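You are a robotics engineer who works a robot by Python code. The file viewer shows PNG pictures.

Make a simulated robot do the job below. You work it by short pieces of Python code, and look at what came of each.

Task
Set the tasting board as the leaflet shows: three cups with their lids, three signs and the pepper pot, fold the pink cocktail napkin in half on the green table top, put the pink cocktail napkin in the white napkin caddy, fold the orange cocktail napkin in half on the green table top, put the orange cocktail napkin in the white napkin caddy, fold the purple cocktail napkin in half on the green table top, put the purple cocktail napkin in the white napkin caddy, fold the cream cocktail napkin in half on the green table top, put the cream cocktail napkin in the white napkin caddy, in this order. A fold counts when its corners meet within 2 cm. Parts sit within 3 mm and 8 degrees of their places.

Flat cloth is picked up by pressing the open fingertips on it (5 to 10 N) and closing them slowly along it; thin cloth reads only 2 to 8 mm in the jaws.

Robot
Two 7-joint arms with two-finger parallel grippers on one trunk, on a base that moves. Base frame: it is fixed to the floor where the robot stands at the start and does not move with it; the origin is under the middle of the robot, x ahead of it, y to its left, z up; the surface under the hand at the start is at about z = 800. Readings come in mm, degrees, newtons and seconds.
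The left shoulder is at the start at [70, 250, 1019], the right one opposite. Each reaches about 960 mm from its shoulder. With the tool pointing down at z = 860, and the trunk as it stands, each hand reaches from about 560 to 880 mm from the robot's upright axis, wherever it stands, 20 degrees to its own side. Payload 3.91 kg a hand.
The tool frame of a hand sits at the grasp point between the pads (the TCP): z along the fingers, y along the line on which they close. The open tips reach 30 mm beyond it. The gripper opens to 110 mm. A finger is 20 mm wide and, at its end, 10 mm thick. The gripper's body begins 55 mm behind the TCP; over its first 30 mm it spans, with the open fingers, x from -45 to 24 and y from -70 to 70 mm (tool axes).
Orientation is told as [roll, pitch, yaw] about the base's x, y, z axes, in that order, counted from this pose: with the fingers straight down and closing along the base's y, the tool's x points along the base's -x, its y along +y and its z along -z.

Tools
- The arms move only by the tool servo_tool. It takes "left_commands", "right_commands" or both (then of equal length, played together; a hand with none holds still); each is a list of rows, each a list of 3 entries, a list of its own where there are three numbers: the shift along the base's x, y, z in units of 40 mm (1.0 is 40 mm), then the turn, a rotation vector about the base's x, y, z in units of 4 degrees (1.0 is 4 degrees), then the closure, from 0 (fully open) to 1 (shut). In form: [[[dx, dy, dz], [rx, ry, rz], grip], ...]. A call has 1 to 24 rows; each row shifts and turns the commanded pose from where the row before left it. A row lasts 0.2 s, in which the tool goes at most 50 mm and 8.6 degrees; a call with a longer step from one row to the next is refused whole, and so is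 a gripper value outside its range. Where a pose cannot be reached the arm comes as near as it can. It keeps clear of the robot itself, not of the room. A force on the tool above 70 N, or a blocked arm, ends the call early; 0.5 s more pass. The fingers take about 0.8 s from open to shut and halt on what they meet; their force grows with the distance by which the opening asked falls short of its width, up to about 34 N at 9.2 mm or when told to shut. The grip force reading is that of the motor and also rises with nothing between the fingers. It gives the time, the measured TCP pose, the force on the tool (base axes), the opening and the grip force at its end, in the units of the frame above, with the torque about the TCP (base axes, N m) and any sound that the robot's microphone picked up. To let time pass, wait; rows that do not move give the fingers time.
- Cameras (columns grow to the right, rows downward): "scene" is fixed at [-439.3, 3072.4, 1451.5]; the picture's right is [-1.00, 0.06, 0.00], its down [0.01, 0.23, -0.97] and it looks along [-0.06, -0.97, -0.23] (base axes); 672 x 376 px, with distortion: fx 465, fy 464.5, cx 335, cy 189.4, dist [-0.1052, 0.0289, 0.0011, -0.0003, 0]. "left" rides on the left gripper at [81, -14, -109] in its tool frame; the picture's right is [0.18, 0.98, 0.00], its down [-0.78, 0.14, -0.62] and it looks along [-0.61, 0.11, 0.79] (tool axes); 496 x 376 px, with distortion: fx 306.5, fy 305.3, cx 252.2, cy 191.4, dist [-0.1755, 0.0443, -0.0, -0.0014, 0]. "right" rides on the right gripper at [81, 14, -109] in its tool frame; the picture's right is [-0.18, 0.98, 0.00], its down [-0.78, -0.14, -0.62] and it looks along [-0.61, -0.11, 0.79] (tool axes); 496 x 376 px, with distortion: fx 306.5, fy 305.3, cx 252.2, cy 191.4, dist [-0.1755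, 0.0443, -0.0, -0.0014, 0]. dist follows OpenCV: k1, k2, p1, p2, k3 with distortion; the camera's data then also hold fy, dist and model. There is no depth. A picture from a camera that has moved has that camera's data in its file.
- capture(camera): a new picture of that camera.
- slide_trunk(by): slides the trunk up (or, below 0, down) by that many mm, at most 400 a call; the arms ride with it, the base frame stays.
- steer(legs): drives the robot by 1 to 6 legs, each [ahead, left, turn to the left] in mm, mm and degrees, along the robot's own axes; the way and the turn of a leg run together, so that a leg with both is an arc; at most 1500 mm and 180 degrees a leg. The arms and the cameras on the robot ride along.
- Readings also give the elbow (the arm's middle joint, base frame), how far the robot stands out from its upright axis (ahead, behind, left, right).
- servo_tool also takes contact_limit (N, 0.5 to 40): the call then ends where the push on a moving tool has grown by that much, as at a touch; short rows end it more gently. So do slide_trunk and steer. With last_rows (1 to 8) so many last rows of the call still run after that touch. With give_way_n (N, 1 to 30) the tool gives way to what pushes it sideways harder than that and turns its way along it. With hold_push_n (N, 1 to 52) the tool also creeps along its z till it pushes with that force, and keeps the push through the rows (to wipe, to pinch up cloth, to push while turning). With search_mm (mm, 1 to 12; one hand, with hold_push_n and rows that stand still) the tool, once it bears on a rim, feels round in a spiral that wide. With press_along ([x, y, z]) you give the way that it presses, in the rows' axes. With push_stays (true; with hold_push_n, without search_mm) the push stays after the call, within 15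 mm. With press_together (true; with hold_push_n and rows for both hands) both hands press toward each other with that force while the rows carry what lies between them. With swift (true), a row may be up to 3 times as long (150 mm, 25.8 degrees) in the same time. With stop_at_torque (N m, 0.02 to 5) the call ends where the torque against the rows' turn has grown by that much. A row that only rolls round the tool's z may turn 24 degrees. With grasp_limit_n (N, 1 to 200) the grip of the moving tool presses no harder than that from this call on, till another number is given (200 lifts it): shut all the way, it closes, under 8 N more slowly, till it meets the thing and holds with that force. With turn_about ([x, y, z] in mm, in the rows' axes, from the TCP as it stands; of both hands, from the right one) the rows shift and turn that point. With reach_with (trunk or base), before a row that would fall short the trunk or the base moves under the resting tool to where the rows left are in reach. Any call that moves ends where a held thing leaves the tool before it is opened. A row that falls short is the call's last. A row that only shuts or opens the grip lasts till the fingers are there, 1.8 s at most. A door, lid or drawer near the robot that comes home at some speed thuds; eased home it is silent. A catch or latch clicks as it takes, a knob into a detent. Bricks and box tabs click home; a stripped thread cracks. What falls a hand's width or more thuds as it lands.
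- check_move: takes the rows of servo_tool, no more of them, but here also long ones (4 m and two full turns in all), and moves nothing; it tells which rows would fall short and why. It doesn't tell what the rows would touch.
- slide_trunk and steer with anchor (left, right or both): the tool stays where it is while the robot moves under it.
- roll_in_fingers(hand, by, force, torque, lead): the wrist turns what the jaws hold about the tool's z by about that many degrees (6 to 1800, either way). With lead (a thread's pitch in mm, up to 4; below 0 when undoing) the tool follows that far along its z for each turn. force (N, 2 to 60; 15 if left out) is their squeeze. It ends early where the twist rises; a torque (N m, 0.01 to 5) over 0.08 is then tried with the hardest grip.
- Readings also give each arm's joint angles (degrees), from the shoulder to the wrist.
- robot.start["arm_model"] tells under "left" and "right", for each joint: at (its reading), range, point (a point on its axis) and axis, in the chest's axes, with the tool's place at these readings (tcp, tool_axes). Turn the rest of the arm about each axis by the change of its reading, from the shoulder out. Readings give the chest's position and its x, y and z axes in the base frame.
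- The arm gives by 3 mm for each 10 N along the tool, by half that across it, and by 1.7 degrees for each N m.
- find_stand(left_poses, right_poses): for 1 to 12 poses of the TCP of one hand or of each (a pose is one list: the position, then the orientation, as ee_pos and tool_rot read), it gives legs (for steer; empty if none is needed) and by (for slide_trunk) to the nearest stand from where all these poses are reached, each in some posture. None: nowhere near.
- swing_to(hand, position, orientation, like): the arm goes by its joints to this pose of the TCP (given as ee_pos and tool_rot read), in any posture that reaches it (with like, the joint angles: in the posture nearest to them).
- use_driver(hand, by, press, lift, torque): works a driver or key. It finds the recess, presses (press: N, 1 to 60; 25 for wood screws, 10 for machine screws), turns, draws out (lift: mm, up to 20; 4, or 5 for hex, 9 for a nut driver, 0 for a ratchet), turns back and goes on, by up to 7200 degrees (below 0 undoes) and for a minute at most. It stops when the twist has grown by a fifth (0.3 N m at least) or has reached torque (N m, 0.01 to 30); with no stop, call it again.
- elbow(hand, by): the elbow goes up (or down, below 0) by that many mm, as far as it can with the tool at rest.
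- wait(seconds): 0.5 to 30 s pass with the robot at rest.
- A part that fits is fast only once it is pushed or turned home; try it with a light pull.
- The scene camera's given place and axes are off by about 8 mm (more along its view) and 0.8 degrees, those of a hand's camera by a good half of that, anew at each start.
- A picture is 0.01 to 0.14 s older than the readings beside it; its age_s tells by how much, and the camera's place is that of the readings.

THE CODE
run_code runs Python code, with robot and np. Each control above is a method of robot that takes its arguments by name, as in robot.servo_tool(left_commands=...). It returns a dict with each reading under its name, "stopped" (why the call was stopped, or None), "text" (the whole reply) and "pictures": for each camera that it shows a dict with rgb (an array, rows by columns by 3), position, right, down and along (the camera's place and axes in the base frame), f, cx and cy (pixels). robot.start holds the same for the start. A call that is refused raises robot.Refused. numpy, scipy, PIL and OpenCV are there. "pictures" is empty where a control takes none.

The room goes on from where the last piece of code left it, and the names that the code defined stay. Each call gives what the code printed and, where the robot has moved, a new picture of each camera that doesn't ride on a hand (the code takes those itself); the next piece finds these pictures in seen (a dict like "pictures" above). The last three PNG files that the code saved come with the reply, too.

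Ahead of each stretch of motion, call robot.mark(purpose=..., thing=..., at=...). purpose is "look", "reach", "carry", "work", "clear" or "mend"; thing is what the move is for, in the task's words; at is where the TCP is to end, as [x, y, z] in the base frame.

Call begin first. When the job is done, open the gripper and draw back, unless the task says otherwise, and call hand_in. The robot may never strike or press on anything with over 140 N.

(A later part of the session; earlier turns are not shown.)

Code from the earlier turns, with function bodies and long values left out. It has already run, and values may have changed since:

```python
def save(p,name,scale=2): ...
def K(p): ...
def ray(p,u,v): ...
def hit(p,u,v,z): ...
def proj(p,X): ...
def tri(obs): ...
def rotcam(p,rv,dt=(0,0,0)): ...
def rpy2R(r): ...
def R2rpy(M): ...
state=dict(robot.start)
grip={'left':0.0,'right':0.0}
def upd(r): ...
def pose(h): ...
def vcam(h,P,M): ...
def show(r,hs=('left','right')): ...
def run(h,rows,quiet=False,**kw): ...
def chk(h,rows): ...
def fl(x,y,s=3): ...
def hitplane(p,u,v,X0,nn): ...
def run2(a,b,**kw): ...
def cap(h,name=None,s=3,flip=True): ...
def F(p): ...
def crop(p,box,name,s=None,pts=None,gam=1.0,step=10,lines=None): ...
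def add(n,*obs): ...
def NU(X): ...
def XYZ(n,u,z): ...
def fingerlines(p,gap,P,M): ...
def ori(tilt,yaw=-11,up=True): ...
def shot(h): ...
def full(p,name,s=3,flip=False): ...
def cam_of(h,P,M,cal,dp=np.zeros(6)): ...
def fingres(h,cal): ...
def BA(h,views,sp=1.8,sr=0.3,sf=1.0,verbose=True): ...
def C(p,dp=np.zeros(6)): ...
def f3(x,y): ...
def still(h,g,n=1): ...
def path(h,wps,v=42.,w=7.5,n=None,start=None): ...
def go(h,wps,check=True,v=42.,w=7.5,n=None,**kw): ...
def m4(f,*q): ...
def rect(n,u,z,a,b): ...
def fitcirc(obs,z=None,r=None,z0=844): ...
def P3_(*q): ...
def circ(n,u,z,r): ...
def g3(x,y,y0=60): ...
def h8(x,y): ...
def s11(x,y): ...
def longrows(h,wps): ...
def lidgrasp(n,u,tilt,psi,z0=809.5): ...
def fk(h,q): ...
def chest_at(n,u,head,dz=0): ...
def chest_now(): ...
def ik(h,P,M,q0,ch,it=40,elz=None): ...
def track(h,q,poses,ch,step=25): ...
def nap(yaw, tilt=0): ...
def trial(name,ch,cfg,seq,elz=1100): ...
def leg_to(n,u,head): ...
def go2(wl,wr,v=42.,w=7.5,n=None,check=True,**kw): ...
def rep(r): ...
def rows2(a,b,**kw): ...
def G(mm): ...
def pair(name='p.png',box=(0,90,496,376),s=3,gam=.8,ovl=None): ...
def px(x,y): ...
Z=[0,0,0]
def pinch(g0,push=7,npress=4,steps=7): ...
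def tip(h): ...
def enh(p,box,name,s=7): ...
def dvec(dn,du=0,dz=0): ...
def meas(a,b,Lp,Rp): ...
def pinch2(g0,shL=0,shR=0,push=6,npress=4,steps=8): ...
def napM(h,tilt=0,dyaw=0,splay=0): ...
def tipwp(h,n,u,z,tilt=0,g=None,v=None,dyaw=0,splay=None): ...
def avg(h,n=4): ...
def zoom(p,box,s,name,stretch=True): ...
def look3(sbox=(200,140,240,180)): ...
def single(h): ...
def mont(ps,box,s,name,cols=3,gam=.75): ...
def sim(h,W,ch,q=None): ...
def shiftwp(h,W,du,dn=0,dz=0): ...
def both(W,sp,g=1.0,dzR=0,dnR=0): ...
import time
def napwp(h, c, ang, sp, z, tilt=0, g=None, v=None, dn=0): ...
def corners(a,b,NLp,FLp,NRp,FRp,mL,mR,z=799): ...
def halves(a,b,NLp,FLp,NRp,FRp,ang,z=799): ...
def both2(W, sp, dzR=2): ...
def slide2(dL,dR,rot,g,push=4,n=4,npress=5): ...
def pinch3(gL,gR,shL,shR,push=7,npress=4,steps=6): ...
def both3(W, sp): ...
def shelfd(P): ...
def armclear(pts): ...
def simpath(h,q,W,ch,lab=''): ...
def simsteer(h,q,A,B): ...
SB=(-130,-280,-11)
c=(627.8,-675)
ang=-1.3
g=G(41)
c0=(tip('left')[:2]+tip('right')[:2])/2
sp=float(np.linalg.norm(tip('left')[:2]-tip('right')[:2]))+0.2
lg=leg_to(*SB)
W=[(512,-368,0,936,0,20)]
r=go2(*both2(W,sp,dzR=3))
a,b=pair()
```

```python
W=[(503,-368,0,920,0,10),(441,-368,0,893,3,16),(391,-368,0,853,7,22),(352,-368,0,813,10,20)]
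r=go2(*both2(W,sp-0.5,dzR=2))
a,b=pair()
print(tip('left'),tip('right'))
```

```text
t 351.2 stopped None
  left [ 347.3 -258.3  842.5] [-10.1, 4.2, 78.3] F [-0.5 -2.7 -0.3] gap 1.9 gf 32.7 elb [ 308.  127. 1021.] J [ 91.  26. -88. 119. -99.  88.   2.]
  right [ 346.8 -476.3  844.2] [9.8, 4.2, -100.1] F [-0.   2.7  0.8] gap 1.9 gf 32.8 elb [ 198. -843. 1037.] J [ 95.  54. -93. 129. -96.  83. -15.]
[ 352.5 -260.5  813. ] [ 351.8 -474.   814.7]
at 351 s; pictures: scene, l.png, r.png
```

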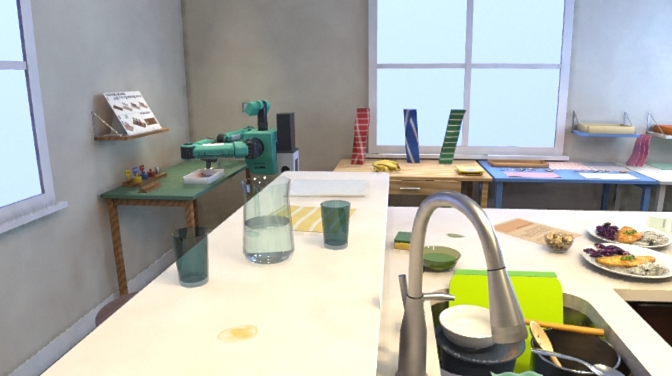

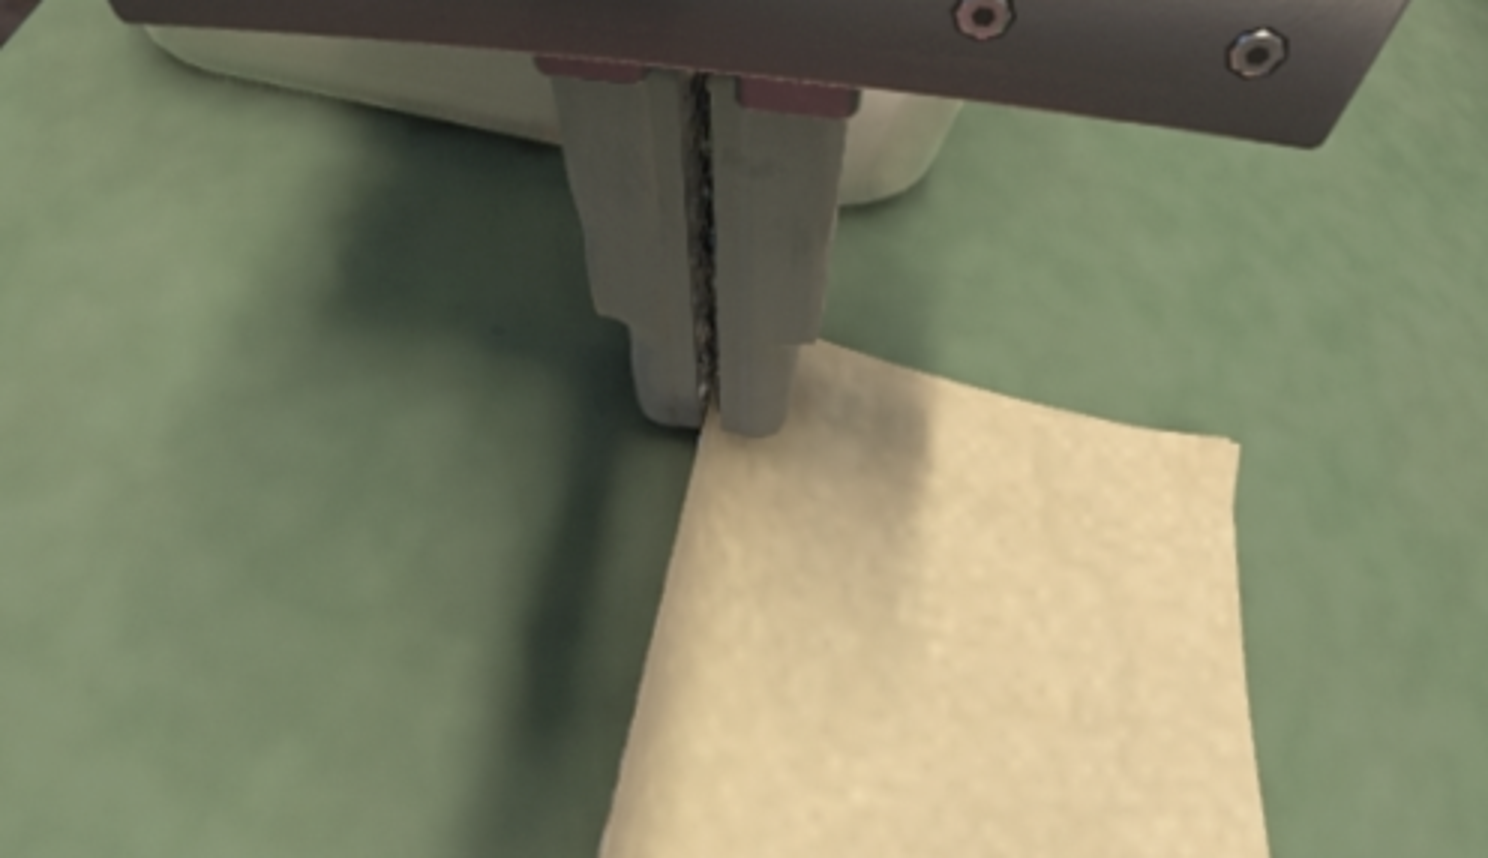

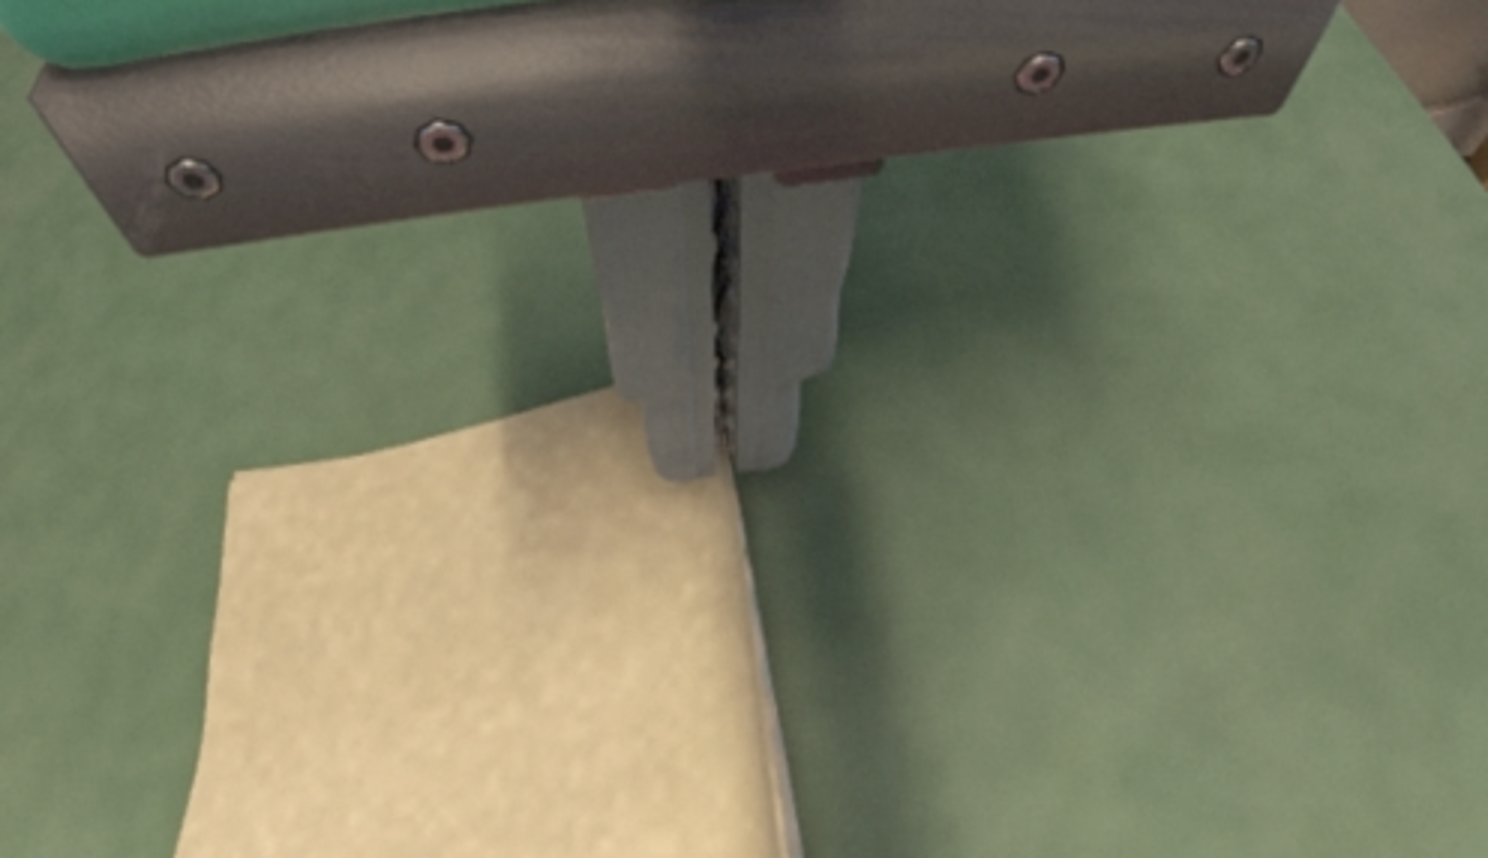

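```python
robot.mark(purpose='clear',thing='cream cocktail napkin',at=list(map(float,tipwp('left',346,-260,853,0)[0])))
W=[(351,-367.5,0,817,10,4,G(20)),(349,-367.5,0,836,5,18,G(27)),(346,-367.5,0,853,0,18,G(27))]
r=go2(*both2(W,sp+1,dzR=3))
upd(robot.wait(seconds=1.0))
a,b=pair()
```

```text
t 353.4 stopped None
  left [ 345.9 -256.6  881.9] [0.0, 3.8, 78.8] F [-0.3 -0.1 -0.2] gap 26.6 gf 0.1 elb [ 309.  124. 1035.] J [ 92.  25. -84. 114. -86.  92.  -2.]
  right [ 346.5 -476.6  885.1] [0.2, 3.8, -101.3] F [0.  0.4 0.5] gap 27.0 gf 0.0 elb [ 207. -834. 1057.] J [ 98.  52. -90. 123. -81.  89. -18.]
at 354 s; pictures: scene, l.png, r.png
```

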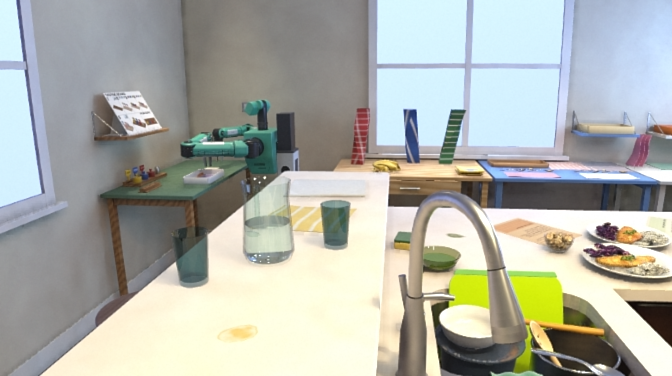

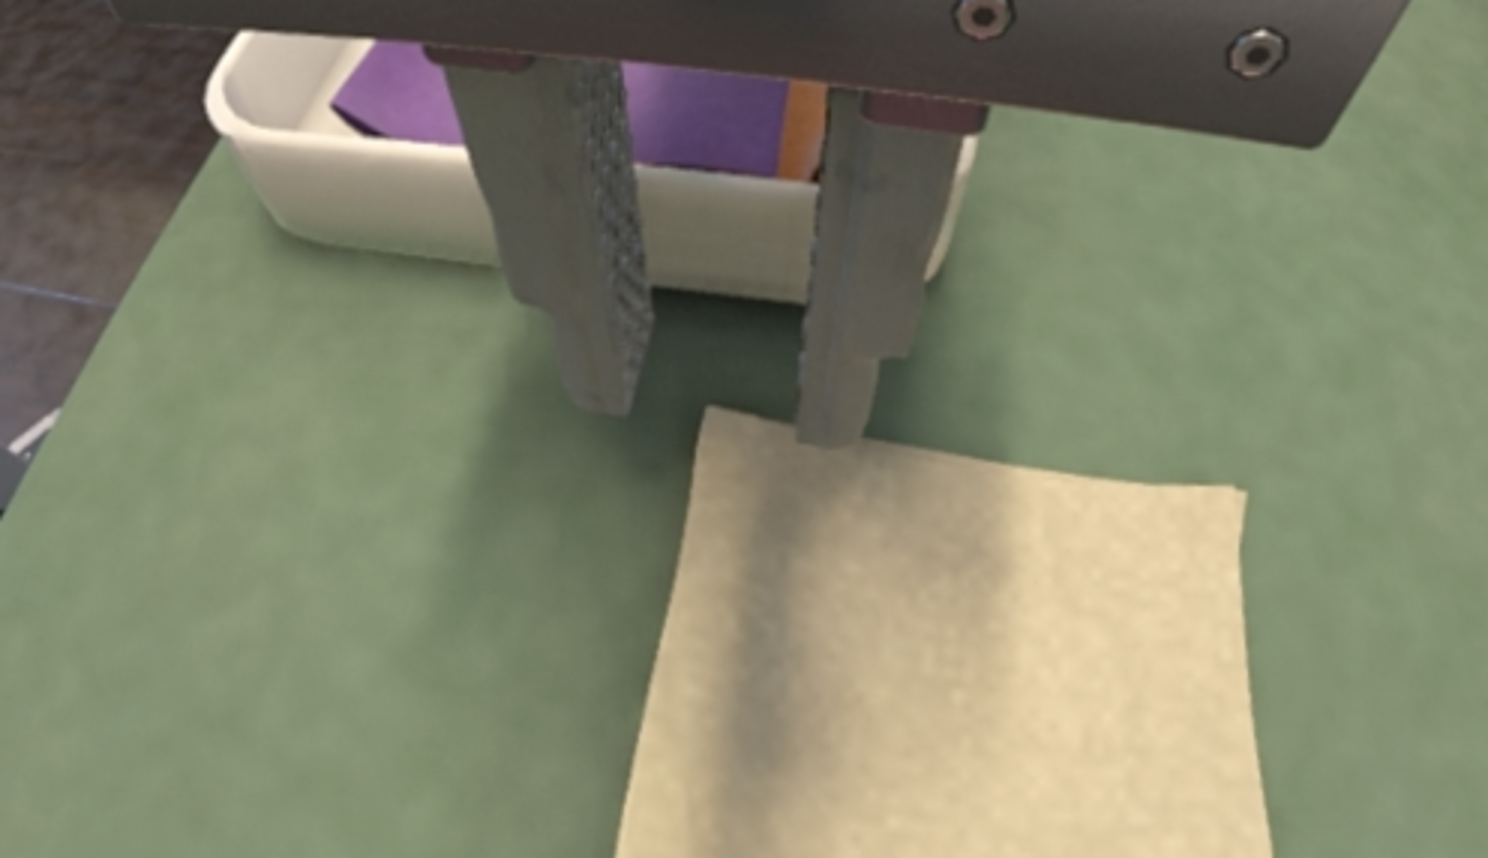

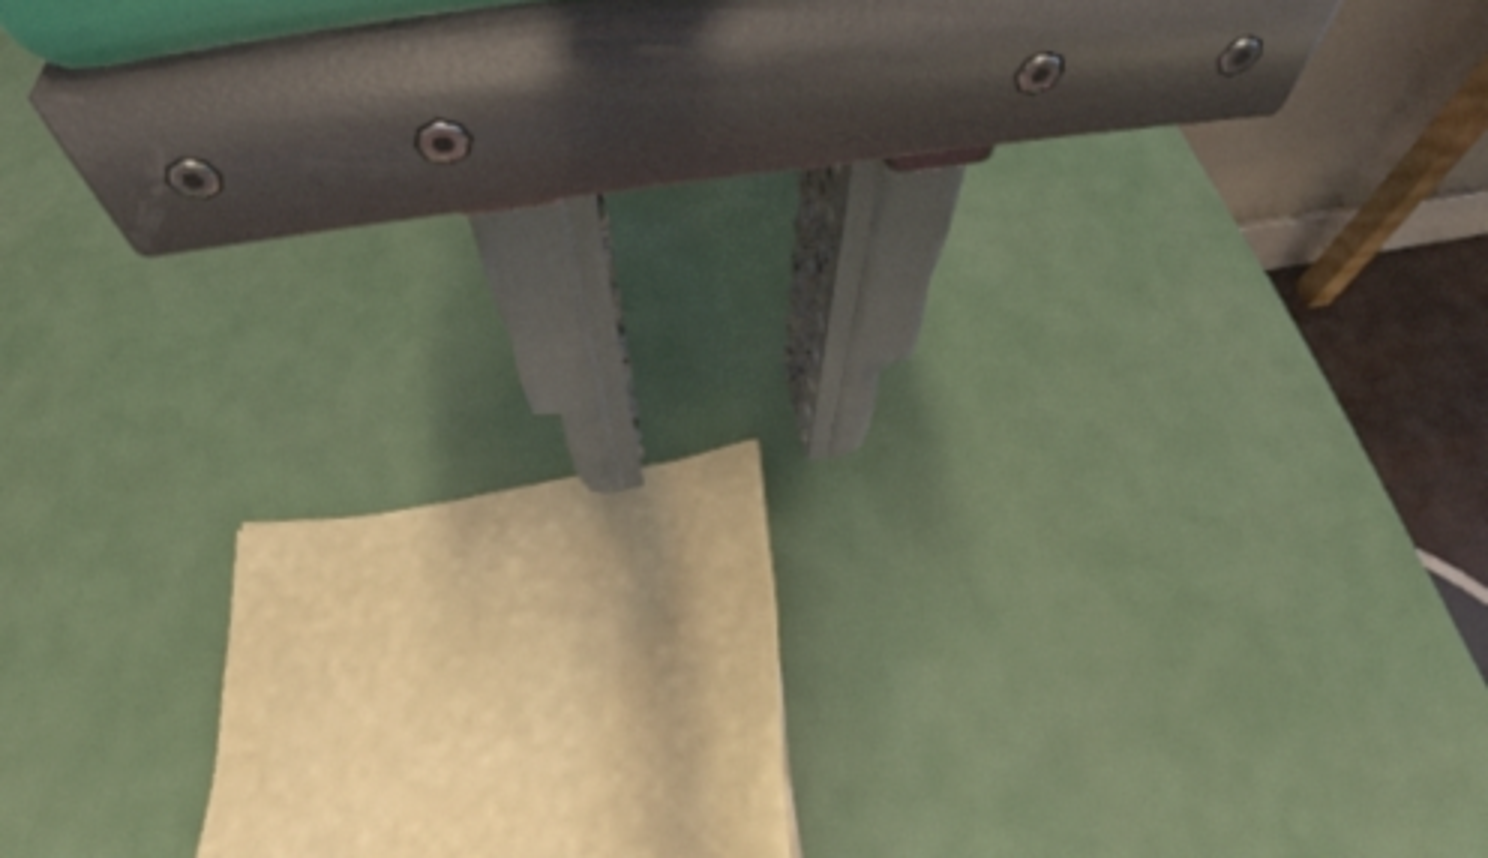

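```python
ca,cb=C(a),C(b)
meas(a,b,[('c1',(1246,492),799),('c2',(1234,487),800),('crease corner',(707,406),805),('crease',(692,490),805)],[('c1',(243,523),800),('c2',(237,531),799),('crease corner',(757,439),805),('crease',(768,530),805)])
nL=NU(hit(ca,*px(692,490),805))[0];nR=NU(hit(cb,*px(768,530),805))[0]
robot.mark(purpose='reach',thing='cream cocktail napkin',at=list(map(float,tipwp('left',nL+3,-260,801,0)[0])))
g=G(27)
r=go2([tipwp('left',nL+3,-260,826,0,g,22),tipwp('left',nL+3,-260,804,0,g,10)],[tipwp('right',nR+3,-474,828,0,g,22),tipwp('right',nR+3,-474,806.5,0,g,10)])
r=pinch3(27,27,2,2)
a,b=pair()
print(tip('left'),tip('right'))
```

```text
L c1 [ 462.4 -241.7  799. ]
L c2 [ 459.1 -241.2  800. ]
L crease corner [ 338.3 -241.1  805. ]
L crease [ 338.8 -261.3  805. ]
R c1 [ 457.8 -492.9  800. ]
R c2 [ 459.7 -491.5  799. ]
R crease corner [ 334.  -492.8  805. ]
R crease [ 335.9 -470.6  805. ]
t 355.8 stopped None
  left [ 341.8 -257.2  834.3] [0.0, 3.8, 78.8] F [-0.4 -0.1 -0.4] gap 26.6 gf 0.0 elb [ 309.  125. 1008.] J [ 88.  26. -87. 115. -91.  89.  -2.]
  right [ 338.9 -475.5  836.6] [0.1, 3.9, -100.7] F [-0.1  0.3  0.5] gap 27.0 gf 0.1 elb [ 207. -836. 1034.] J [ 94.  52. -93. 125. -87.  85. -17.]
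t 363.4 stopped None
  left [ 344.1 -258.2  830.7] [-0.3, 3.8, 78.8] F [-1.2  1.9  9.7] gap 0.0 gf 26.3 elb [ 309.  123. 1005.] J [ 88.  25. -87. 114. -91.  89.  -2.]
  right [ 340.  -475.3  833.3] [-0.1, 3.9, -100.9] F [-1.4  1.3  4.1] gap 7.8 gf 13.2 elb [ 208. -835. 1032.] J [ 93.  52. -92. 124. -87.  85. -18.]
[ 344.2 -260.2  800.8] [ 340.  -473.3  803.4]
at 363 s; pictures: scene, l.png, r.png
```

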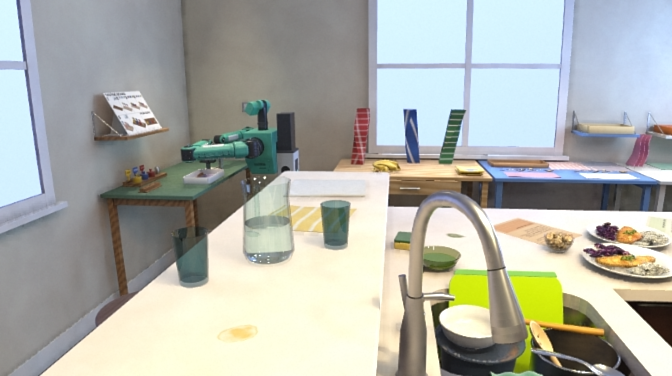

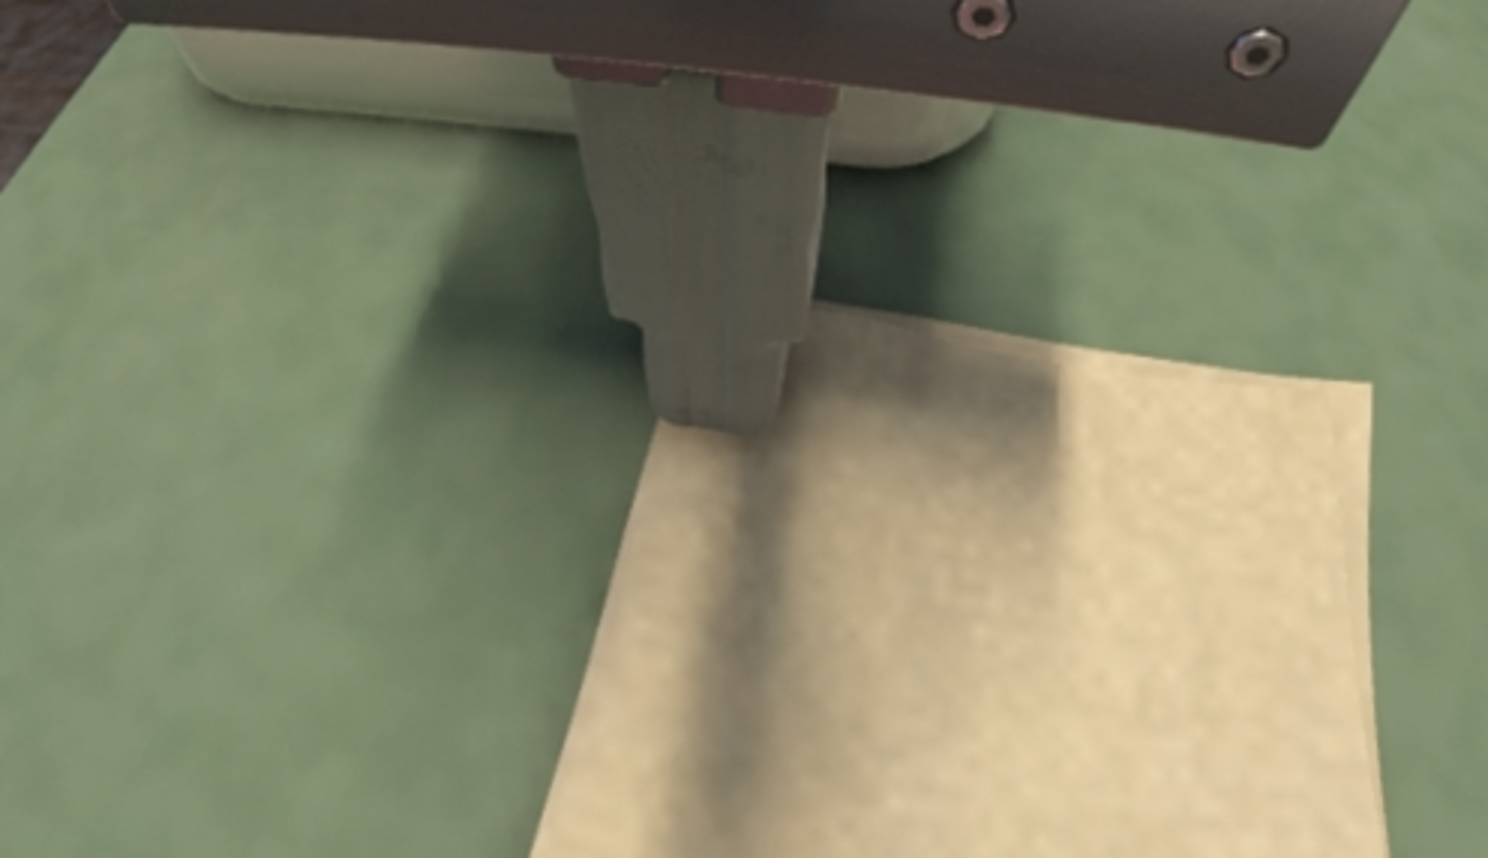

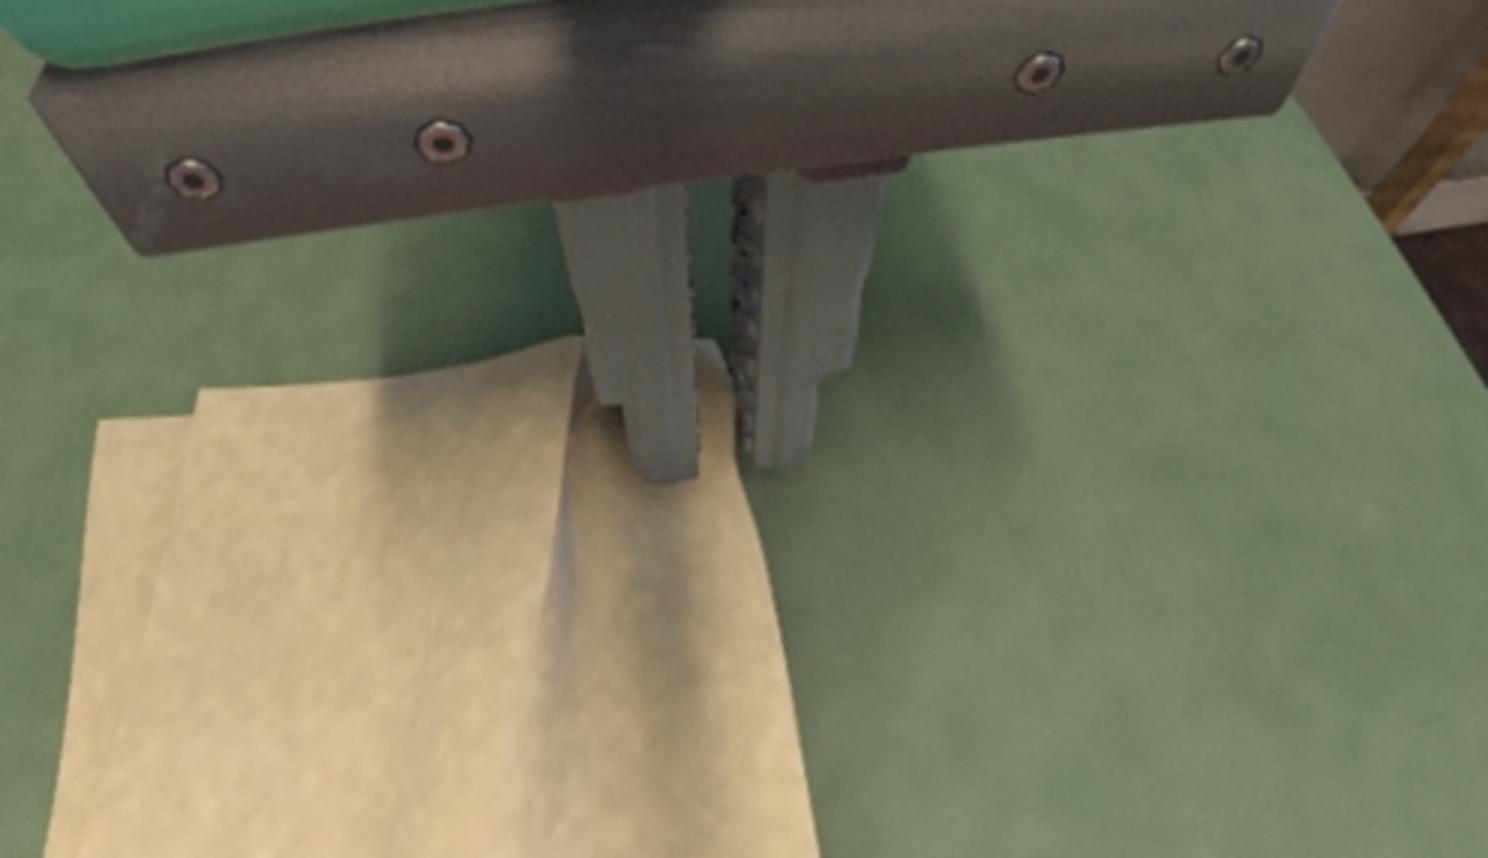

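```python
meas(a,b,[('low corner',(1371,383),799),('top edge',(1340,480),800),('crease',(657,425),802),('crease2',(625,520),802),('crease3',(532,850),803)],[('top corner',(200,390),800),('low corner',(98,421),799),('pleat',(568,450),806),('crease',(738,470),803)])
enh(a,(380,195,480,300),'l.png',s=8)
```

```text
L low corner [ 461.9 -242.   799. ]
L top edge [ 451.2 -263.   800. ]
L crease [ 335.5 -270.8  802. ]
L crease2 [ 334.  -287.6  802. ]
L crease3 [ 332.2 -336.1  803. ]
R top corner [ 437.  -496.7  800. ]
R low corner [ 458.7 -493.4  799. ]
R pleat [ 365.9 -471.2  806. ]
R crease [ 337.8 -464.2  803. ]
l.png origin 380 195 scale 8
at 363 s; pictures: l.png
```

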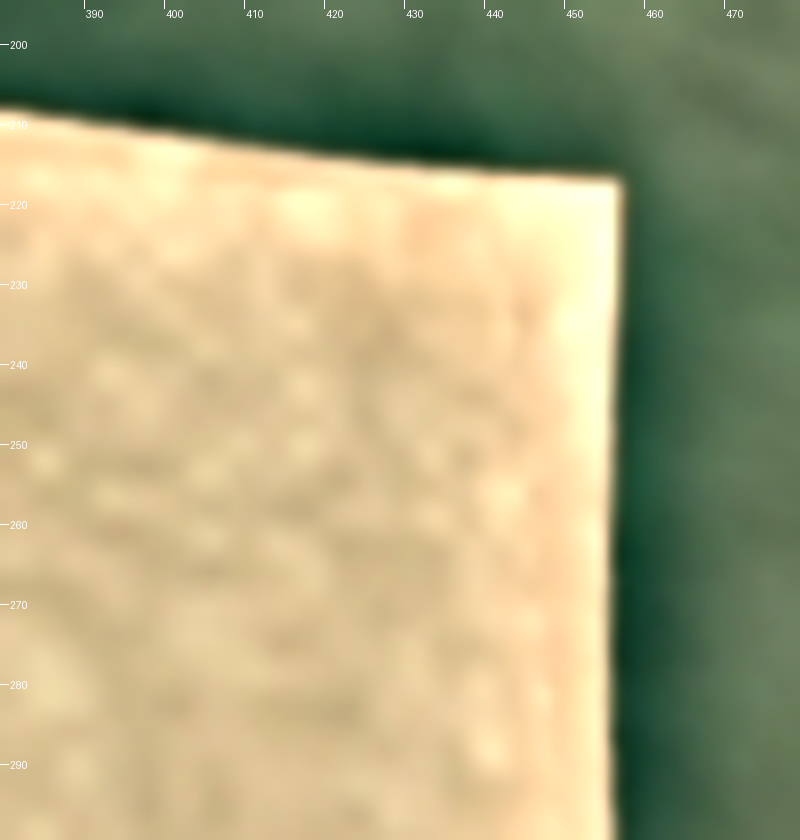

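```python
robot.mark(purpose='mend',thing='cream cocktail napkin',at=list(map(float,tipwp('left',352,-260,801,2.5)[0])))
r=go('left',[tipwp('left',344,-260,811,1,1.0,8),tipwp('left',341,-260,814,2.5,G(29),4),tipwp('left',340.5,-260,804,2.5,G(29),5)])
def pinchrows(g0,shs,npress=4):
    gs=list(np.linspace(g0,12.2,len(shs)-1)[1:])
    return [[Z,Z,G(g0)]]*npress+[[dvec(s),Z,G(x)] for s,x in zip(shs,gs)]+[[dvec(s),Z,1.0] for s in shs[-2:]]+[[Z,Z,1.0]]
rows=pinchrows(29,[1.2,2.6,2.8,4.0,1.5]);print([round(110*(1-x[2]),1) for x in rows])
r=upd(robot.servo_tool(left_commands=rows,hold_push_n=7));grip['left']=1.0;rep(r)
a,b=pair()
print(tip('left'),tip('right'))
```

```text
t 365.8 stopped None
  left [283.6, -318.0, 830.6] [-2.2, 4.2, 79.1] F [-0.5, 0.2, -0.4] T [-0.02, -0.08, 0.02] gap 28.9 gf 0.1
  NU [ 339.1 -258.   830.6] elbow [ 308.6  126.1 1006.1] J [87.8, 25.7, -87.2, 116.3, -93.4, 88.3, 0.2] rows 6
[29.0, 29.0, 29.0, 29.0, np.float64(23.4), np.float64(17.8), np.float64(12.2), 0.0, 0.0, 0.0]
t 368.0 stopped None
  left [ 349.4 -258.9  830.4] [-2.1, 4.3, 78.9] F [-5.2 -1.3  6.7] gap 4.1 gf 6.4 elb [ 309.  125. 1005.] J [ 88.  26. -87. 114. -93.  88.  -2.]
  right [ 340.2 -475.4  833.3] [-0.1, 4.0, -100.9] F [-1.8  1.6  5.4] gap 7.8 gf 12.9 elb [ 208. -835. 1031.] J [ 93.  52. -92. 124. -88.  85. -18.]
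[ 350.5 -261.1  800.5] [ 340.1 -473.3  803.4]
at 368 s; pictures: scene, l.png, r.png
```

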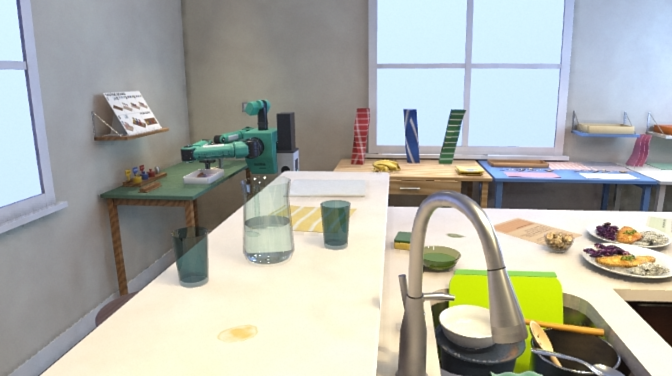

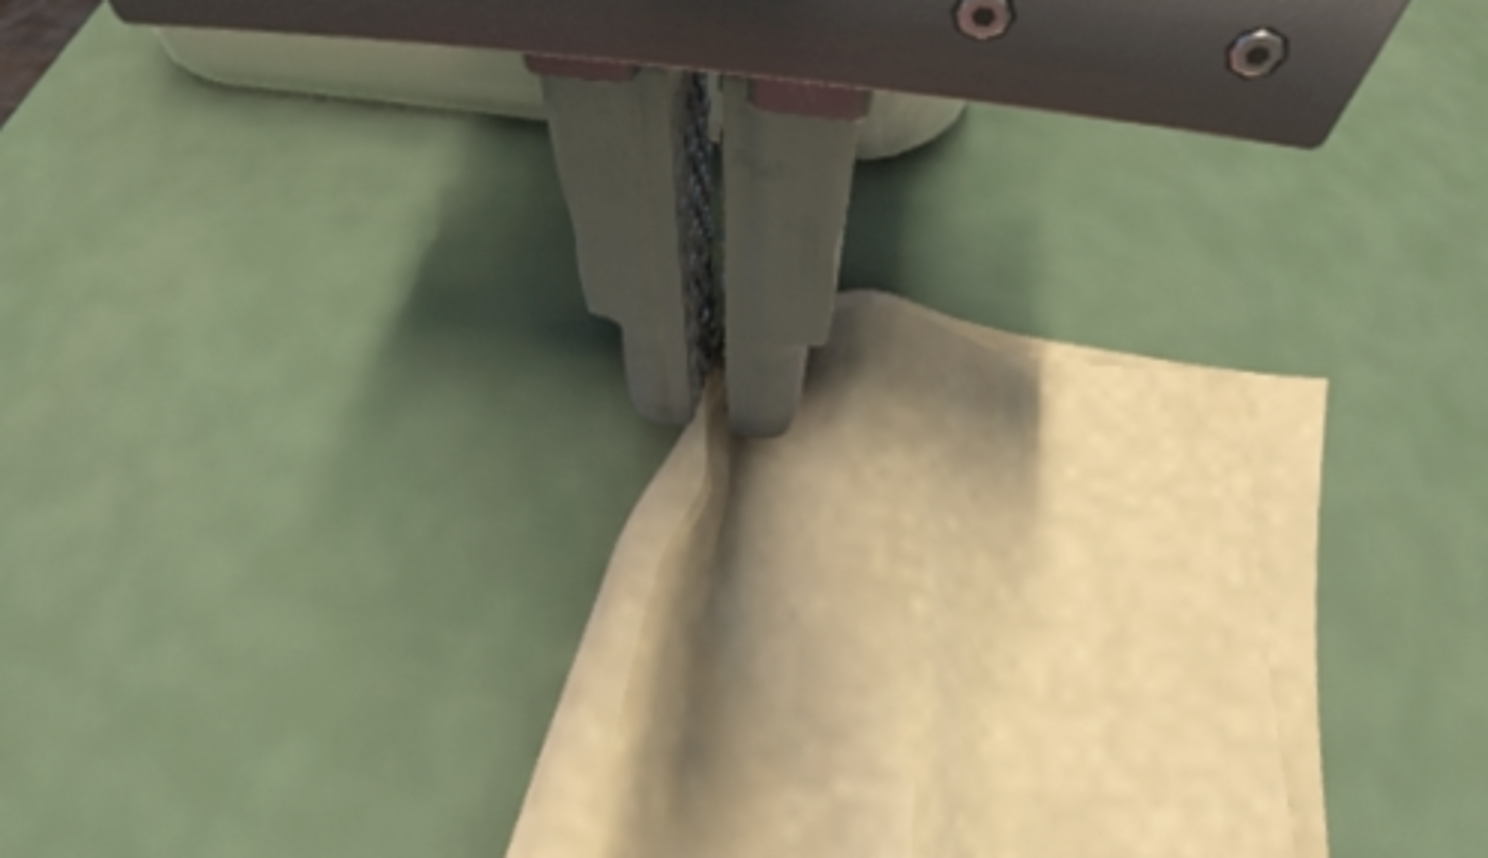

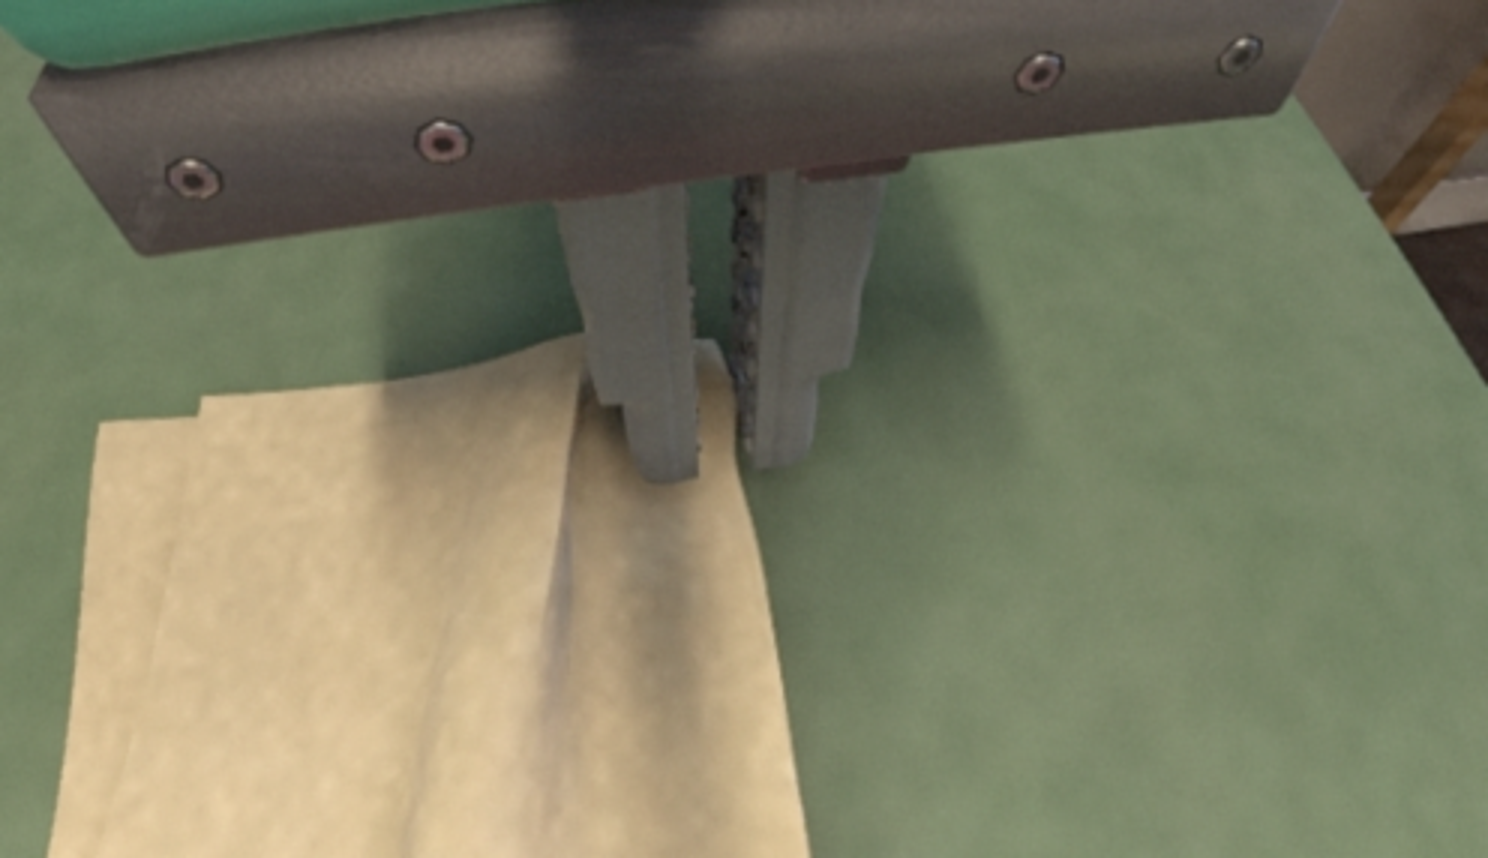

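```python
robot.mark(purpose='carry',thing='cream cocktail napkin',at=list(map(float,tipwp('left',349,50,832,-4)[0])))
r=go2([tipwp('left',350,-261,812,2,1.0,4),tipwp('left',350,-261,832,0,1.0,12)],[tipwp('right',340,-473.5,816,0,1.0,4),tipwp('right',341,-473.7,835,0,1.0,12)])
a,b=pair()
```

```text
t 369.8 stopped None
  left [ 352.5 -258.7  859.4] [-0.1, 4.2, 79.1] F [-0.5 -1.  -0.3] gap 1.9 gf 33.6 elb [ 310.  123. 1019.] J [ 90.  25. -85. 113. -88.  91.  -3.]
  right [ 341.7 -476.5  863. ] [-0.1, 4.1, -100.9] F [0.  0.9 0.2] gap 1.9 gf 33.9 elb [ 206. -836. 1043.] J [ 95.  52. -90. 124. -84.  88. -18.]
at 370 s; pictures: scene, l.png, r.png
```

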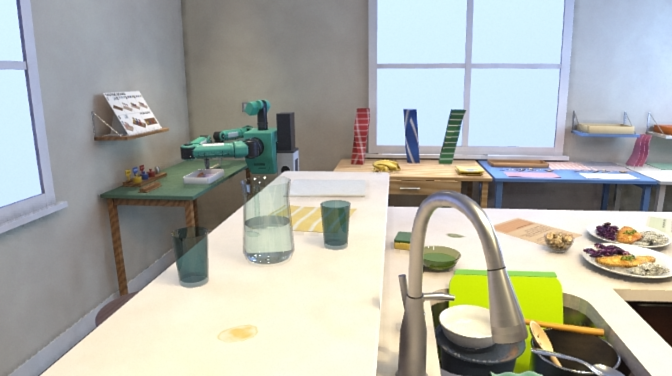

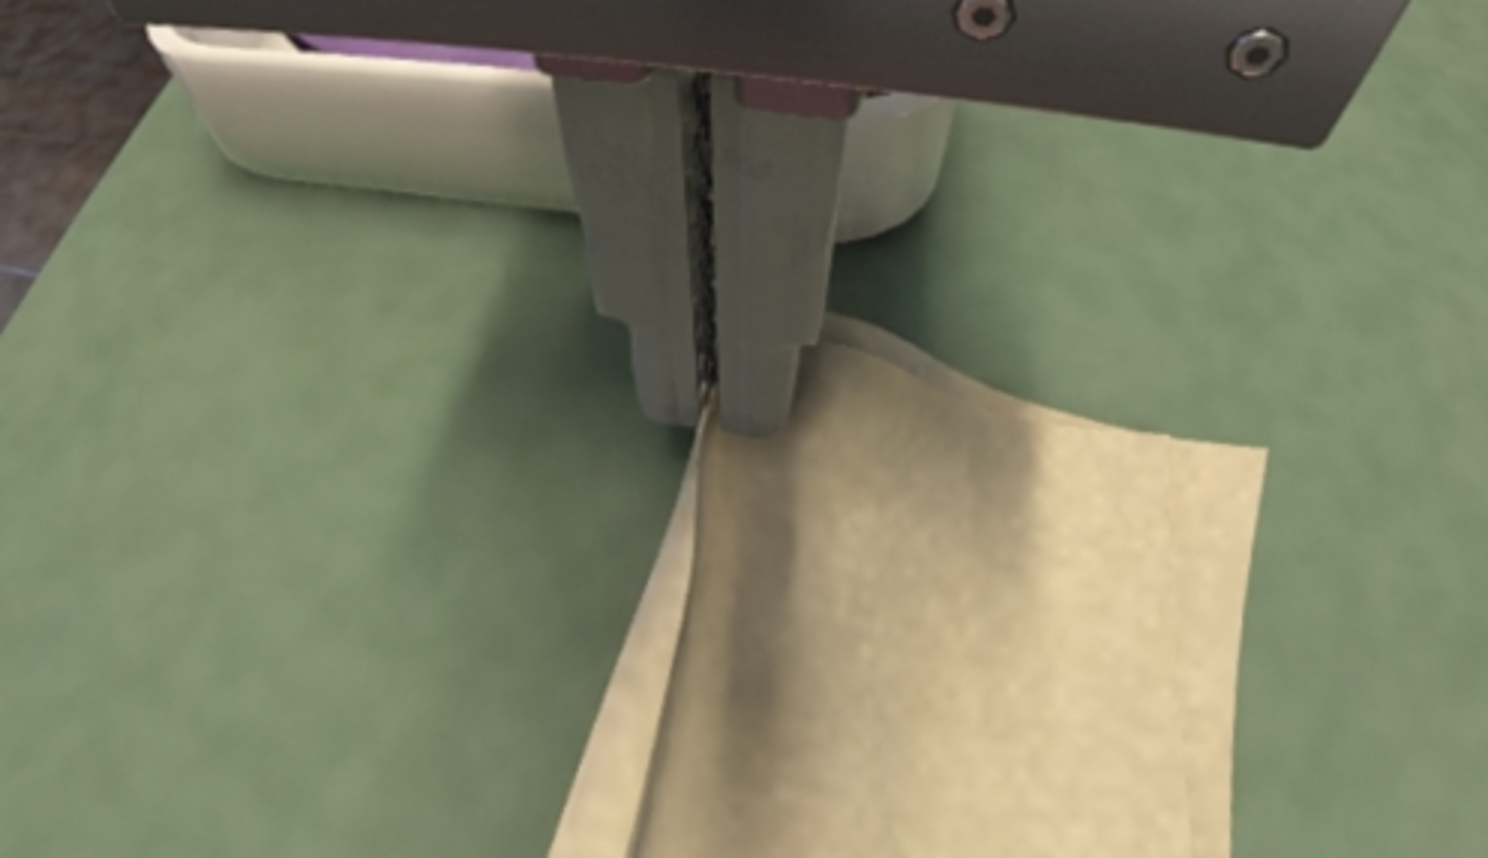

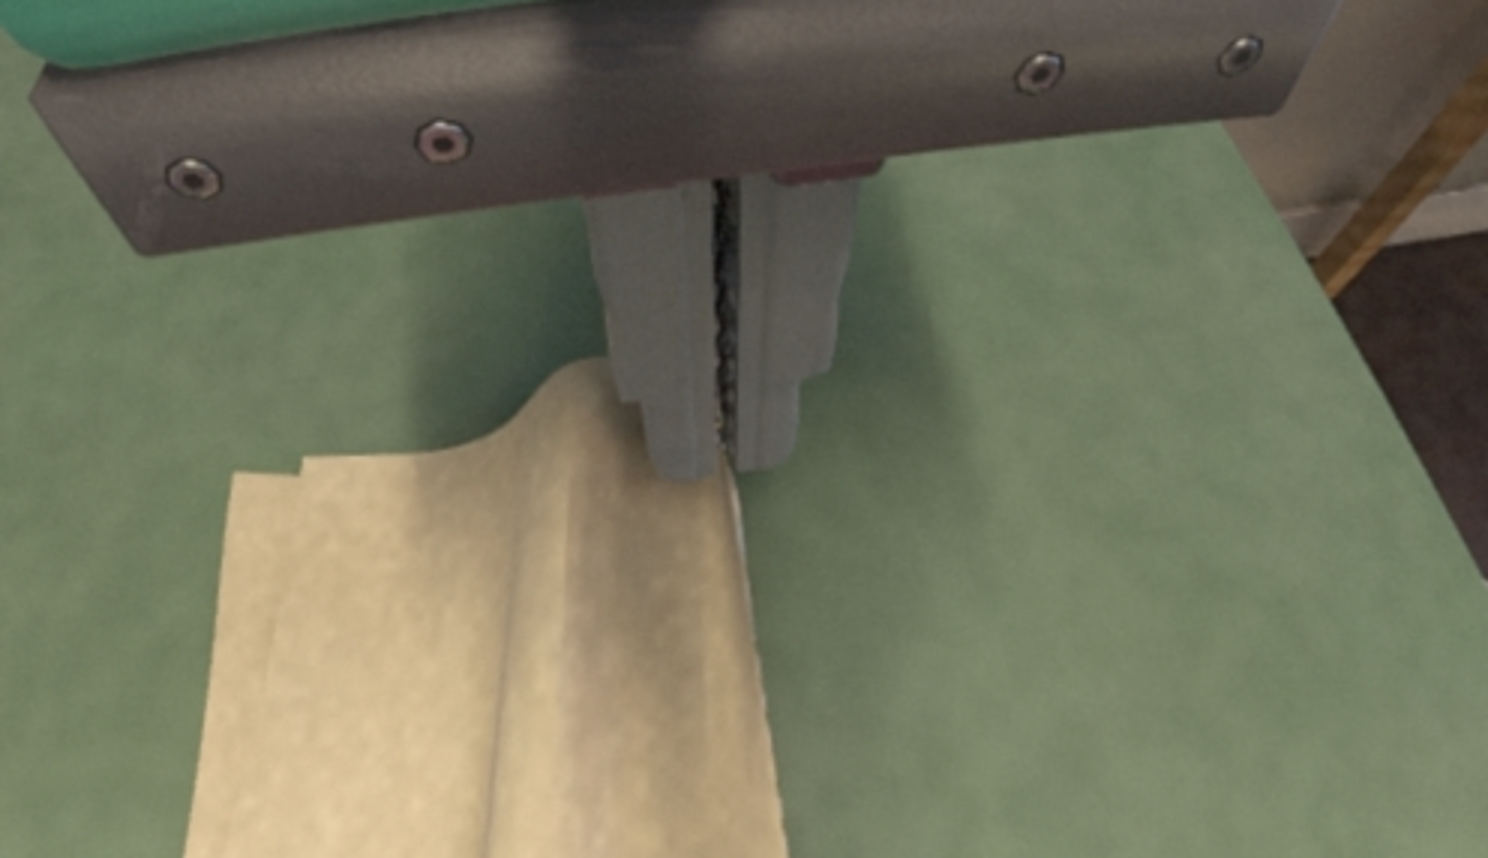

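```python
c0=(tip('left')[:2]+tip('right')[:2])/2;sp=float(np.linalg.norm(tip('left')[:2]-tip('right')[:2]))+0.2;print(c0,sp)
W=[(c0[0]+20,c0[1],-2.2,900,0,26),(372,-356,-1.6,968,0,30),(368,-297,-1,988,0,32),(356,-117,-0.4,988,0,32),(353,-55,-0.4,976,0,20)]
r=go2(*both2(W,sp,dzR=6))
time.sleep(0.8)
a,b=pair()
print(tip('left'),tip('right'))
```

```text
[ 347.1 -367.6] 213.9100021082741
t 374.8 stopped None
  left [ 352.6   54.2 1006.3] [0.1, 3.8, 78.5] F [ 0.  -2.1 -0.2] gap 1.9 gf 34.0 elb [ 121.  322. 1060.] J [101.  65. -74. 114. -72. 108. -38.]
  right [ 351.8 -164.5 1012.5] [0.4, 3.9, -101.3] F [-0.1  2.4  0.3] gap 1.9 gf 34.3 elb [ 322. -546. 1155.] J [110.   5. -84.  92. -71.  92.  -1.]
[352.6  52.2 976.4] [ 352.  -162.5  982.6]
at 375 s; pictures: scene, l.png, r.png
```

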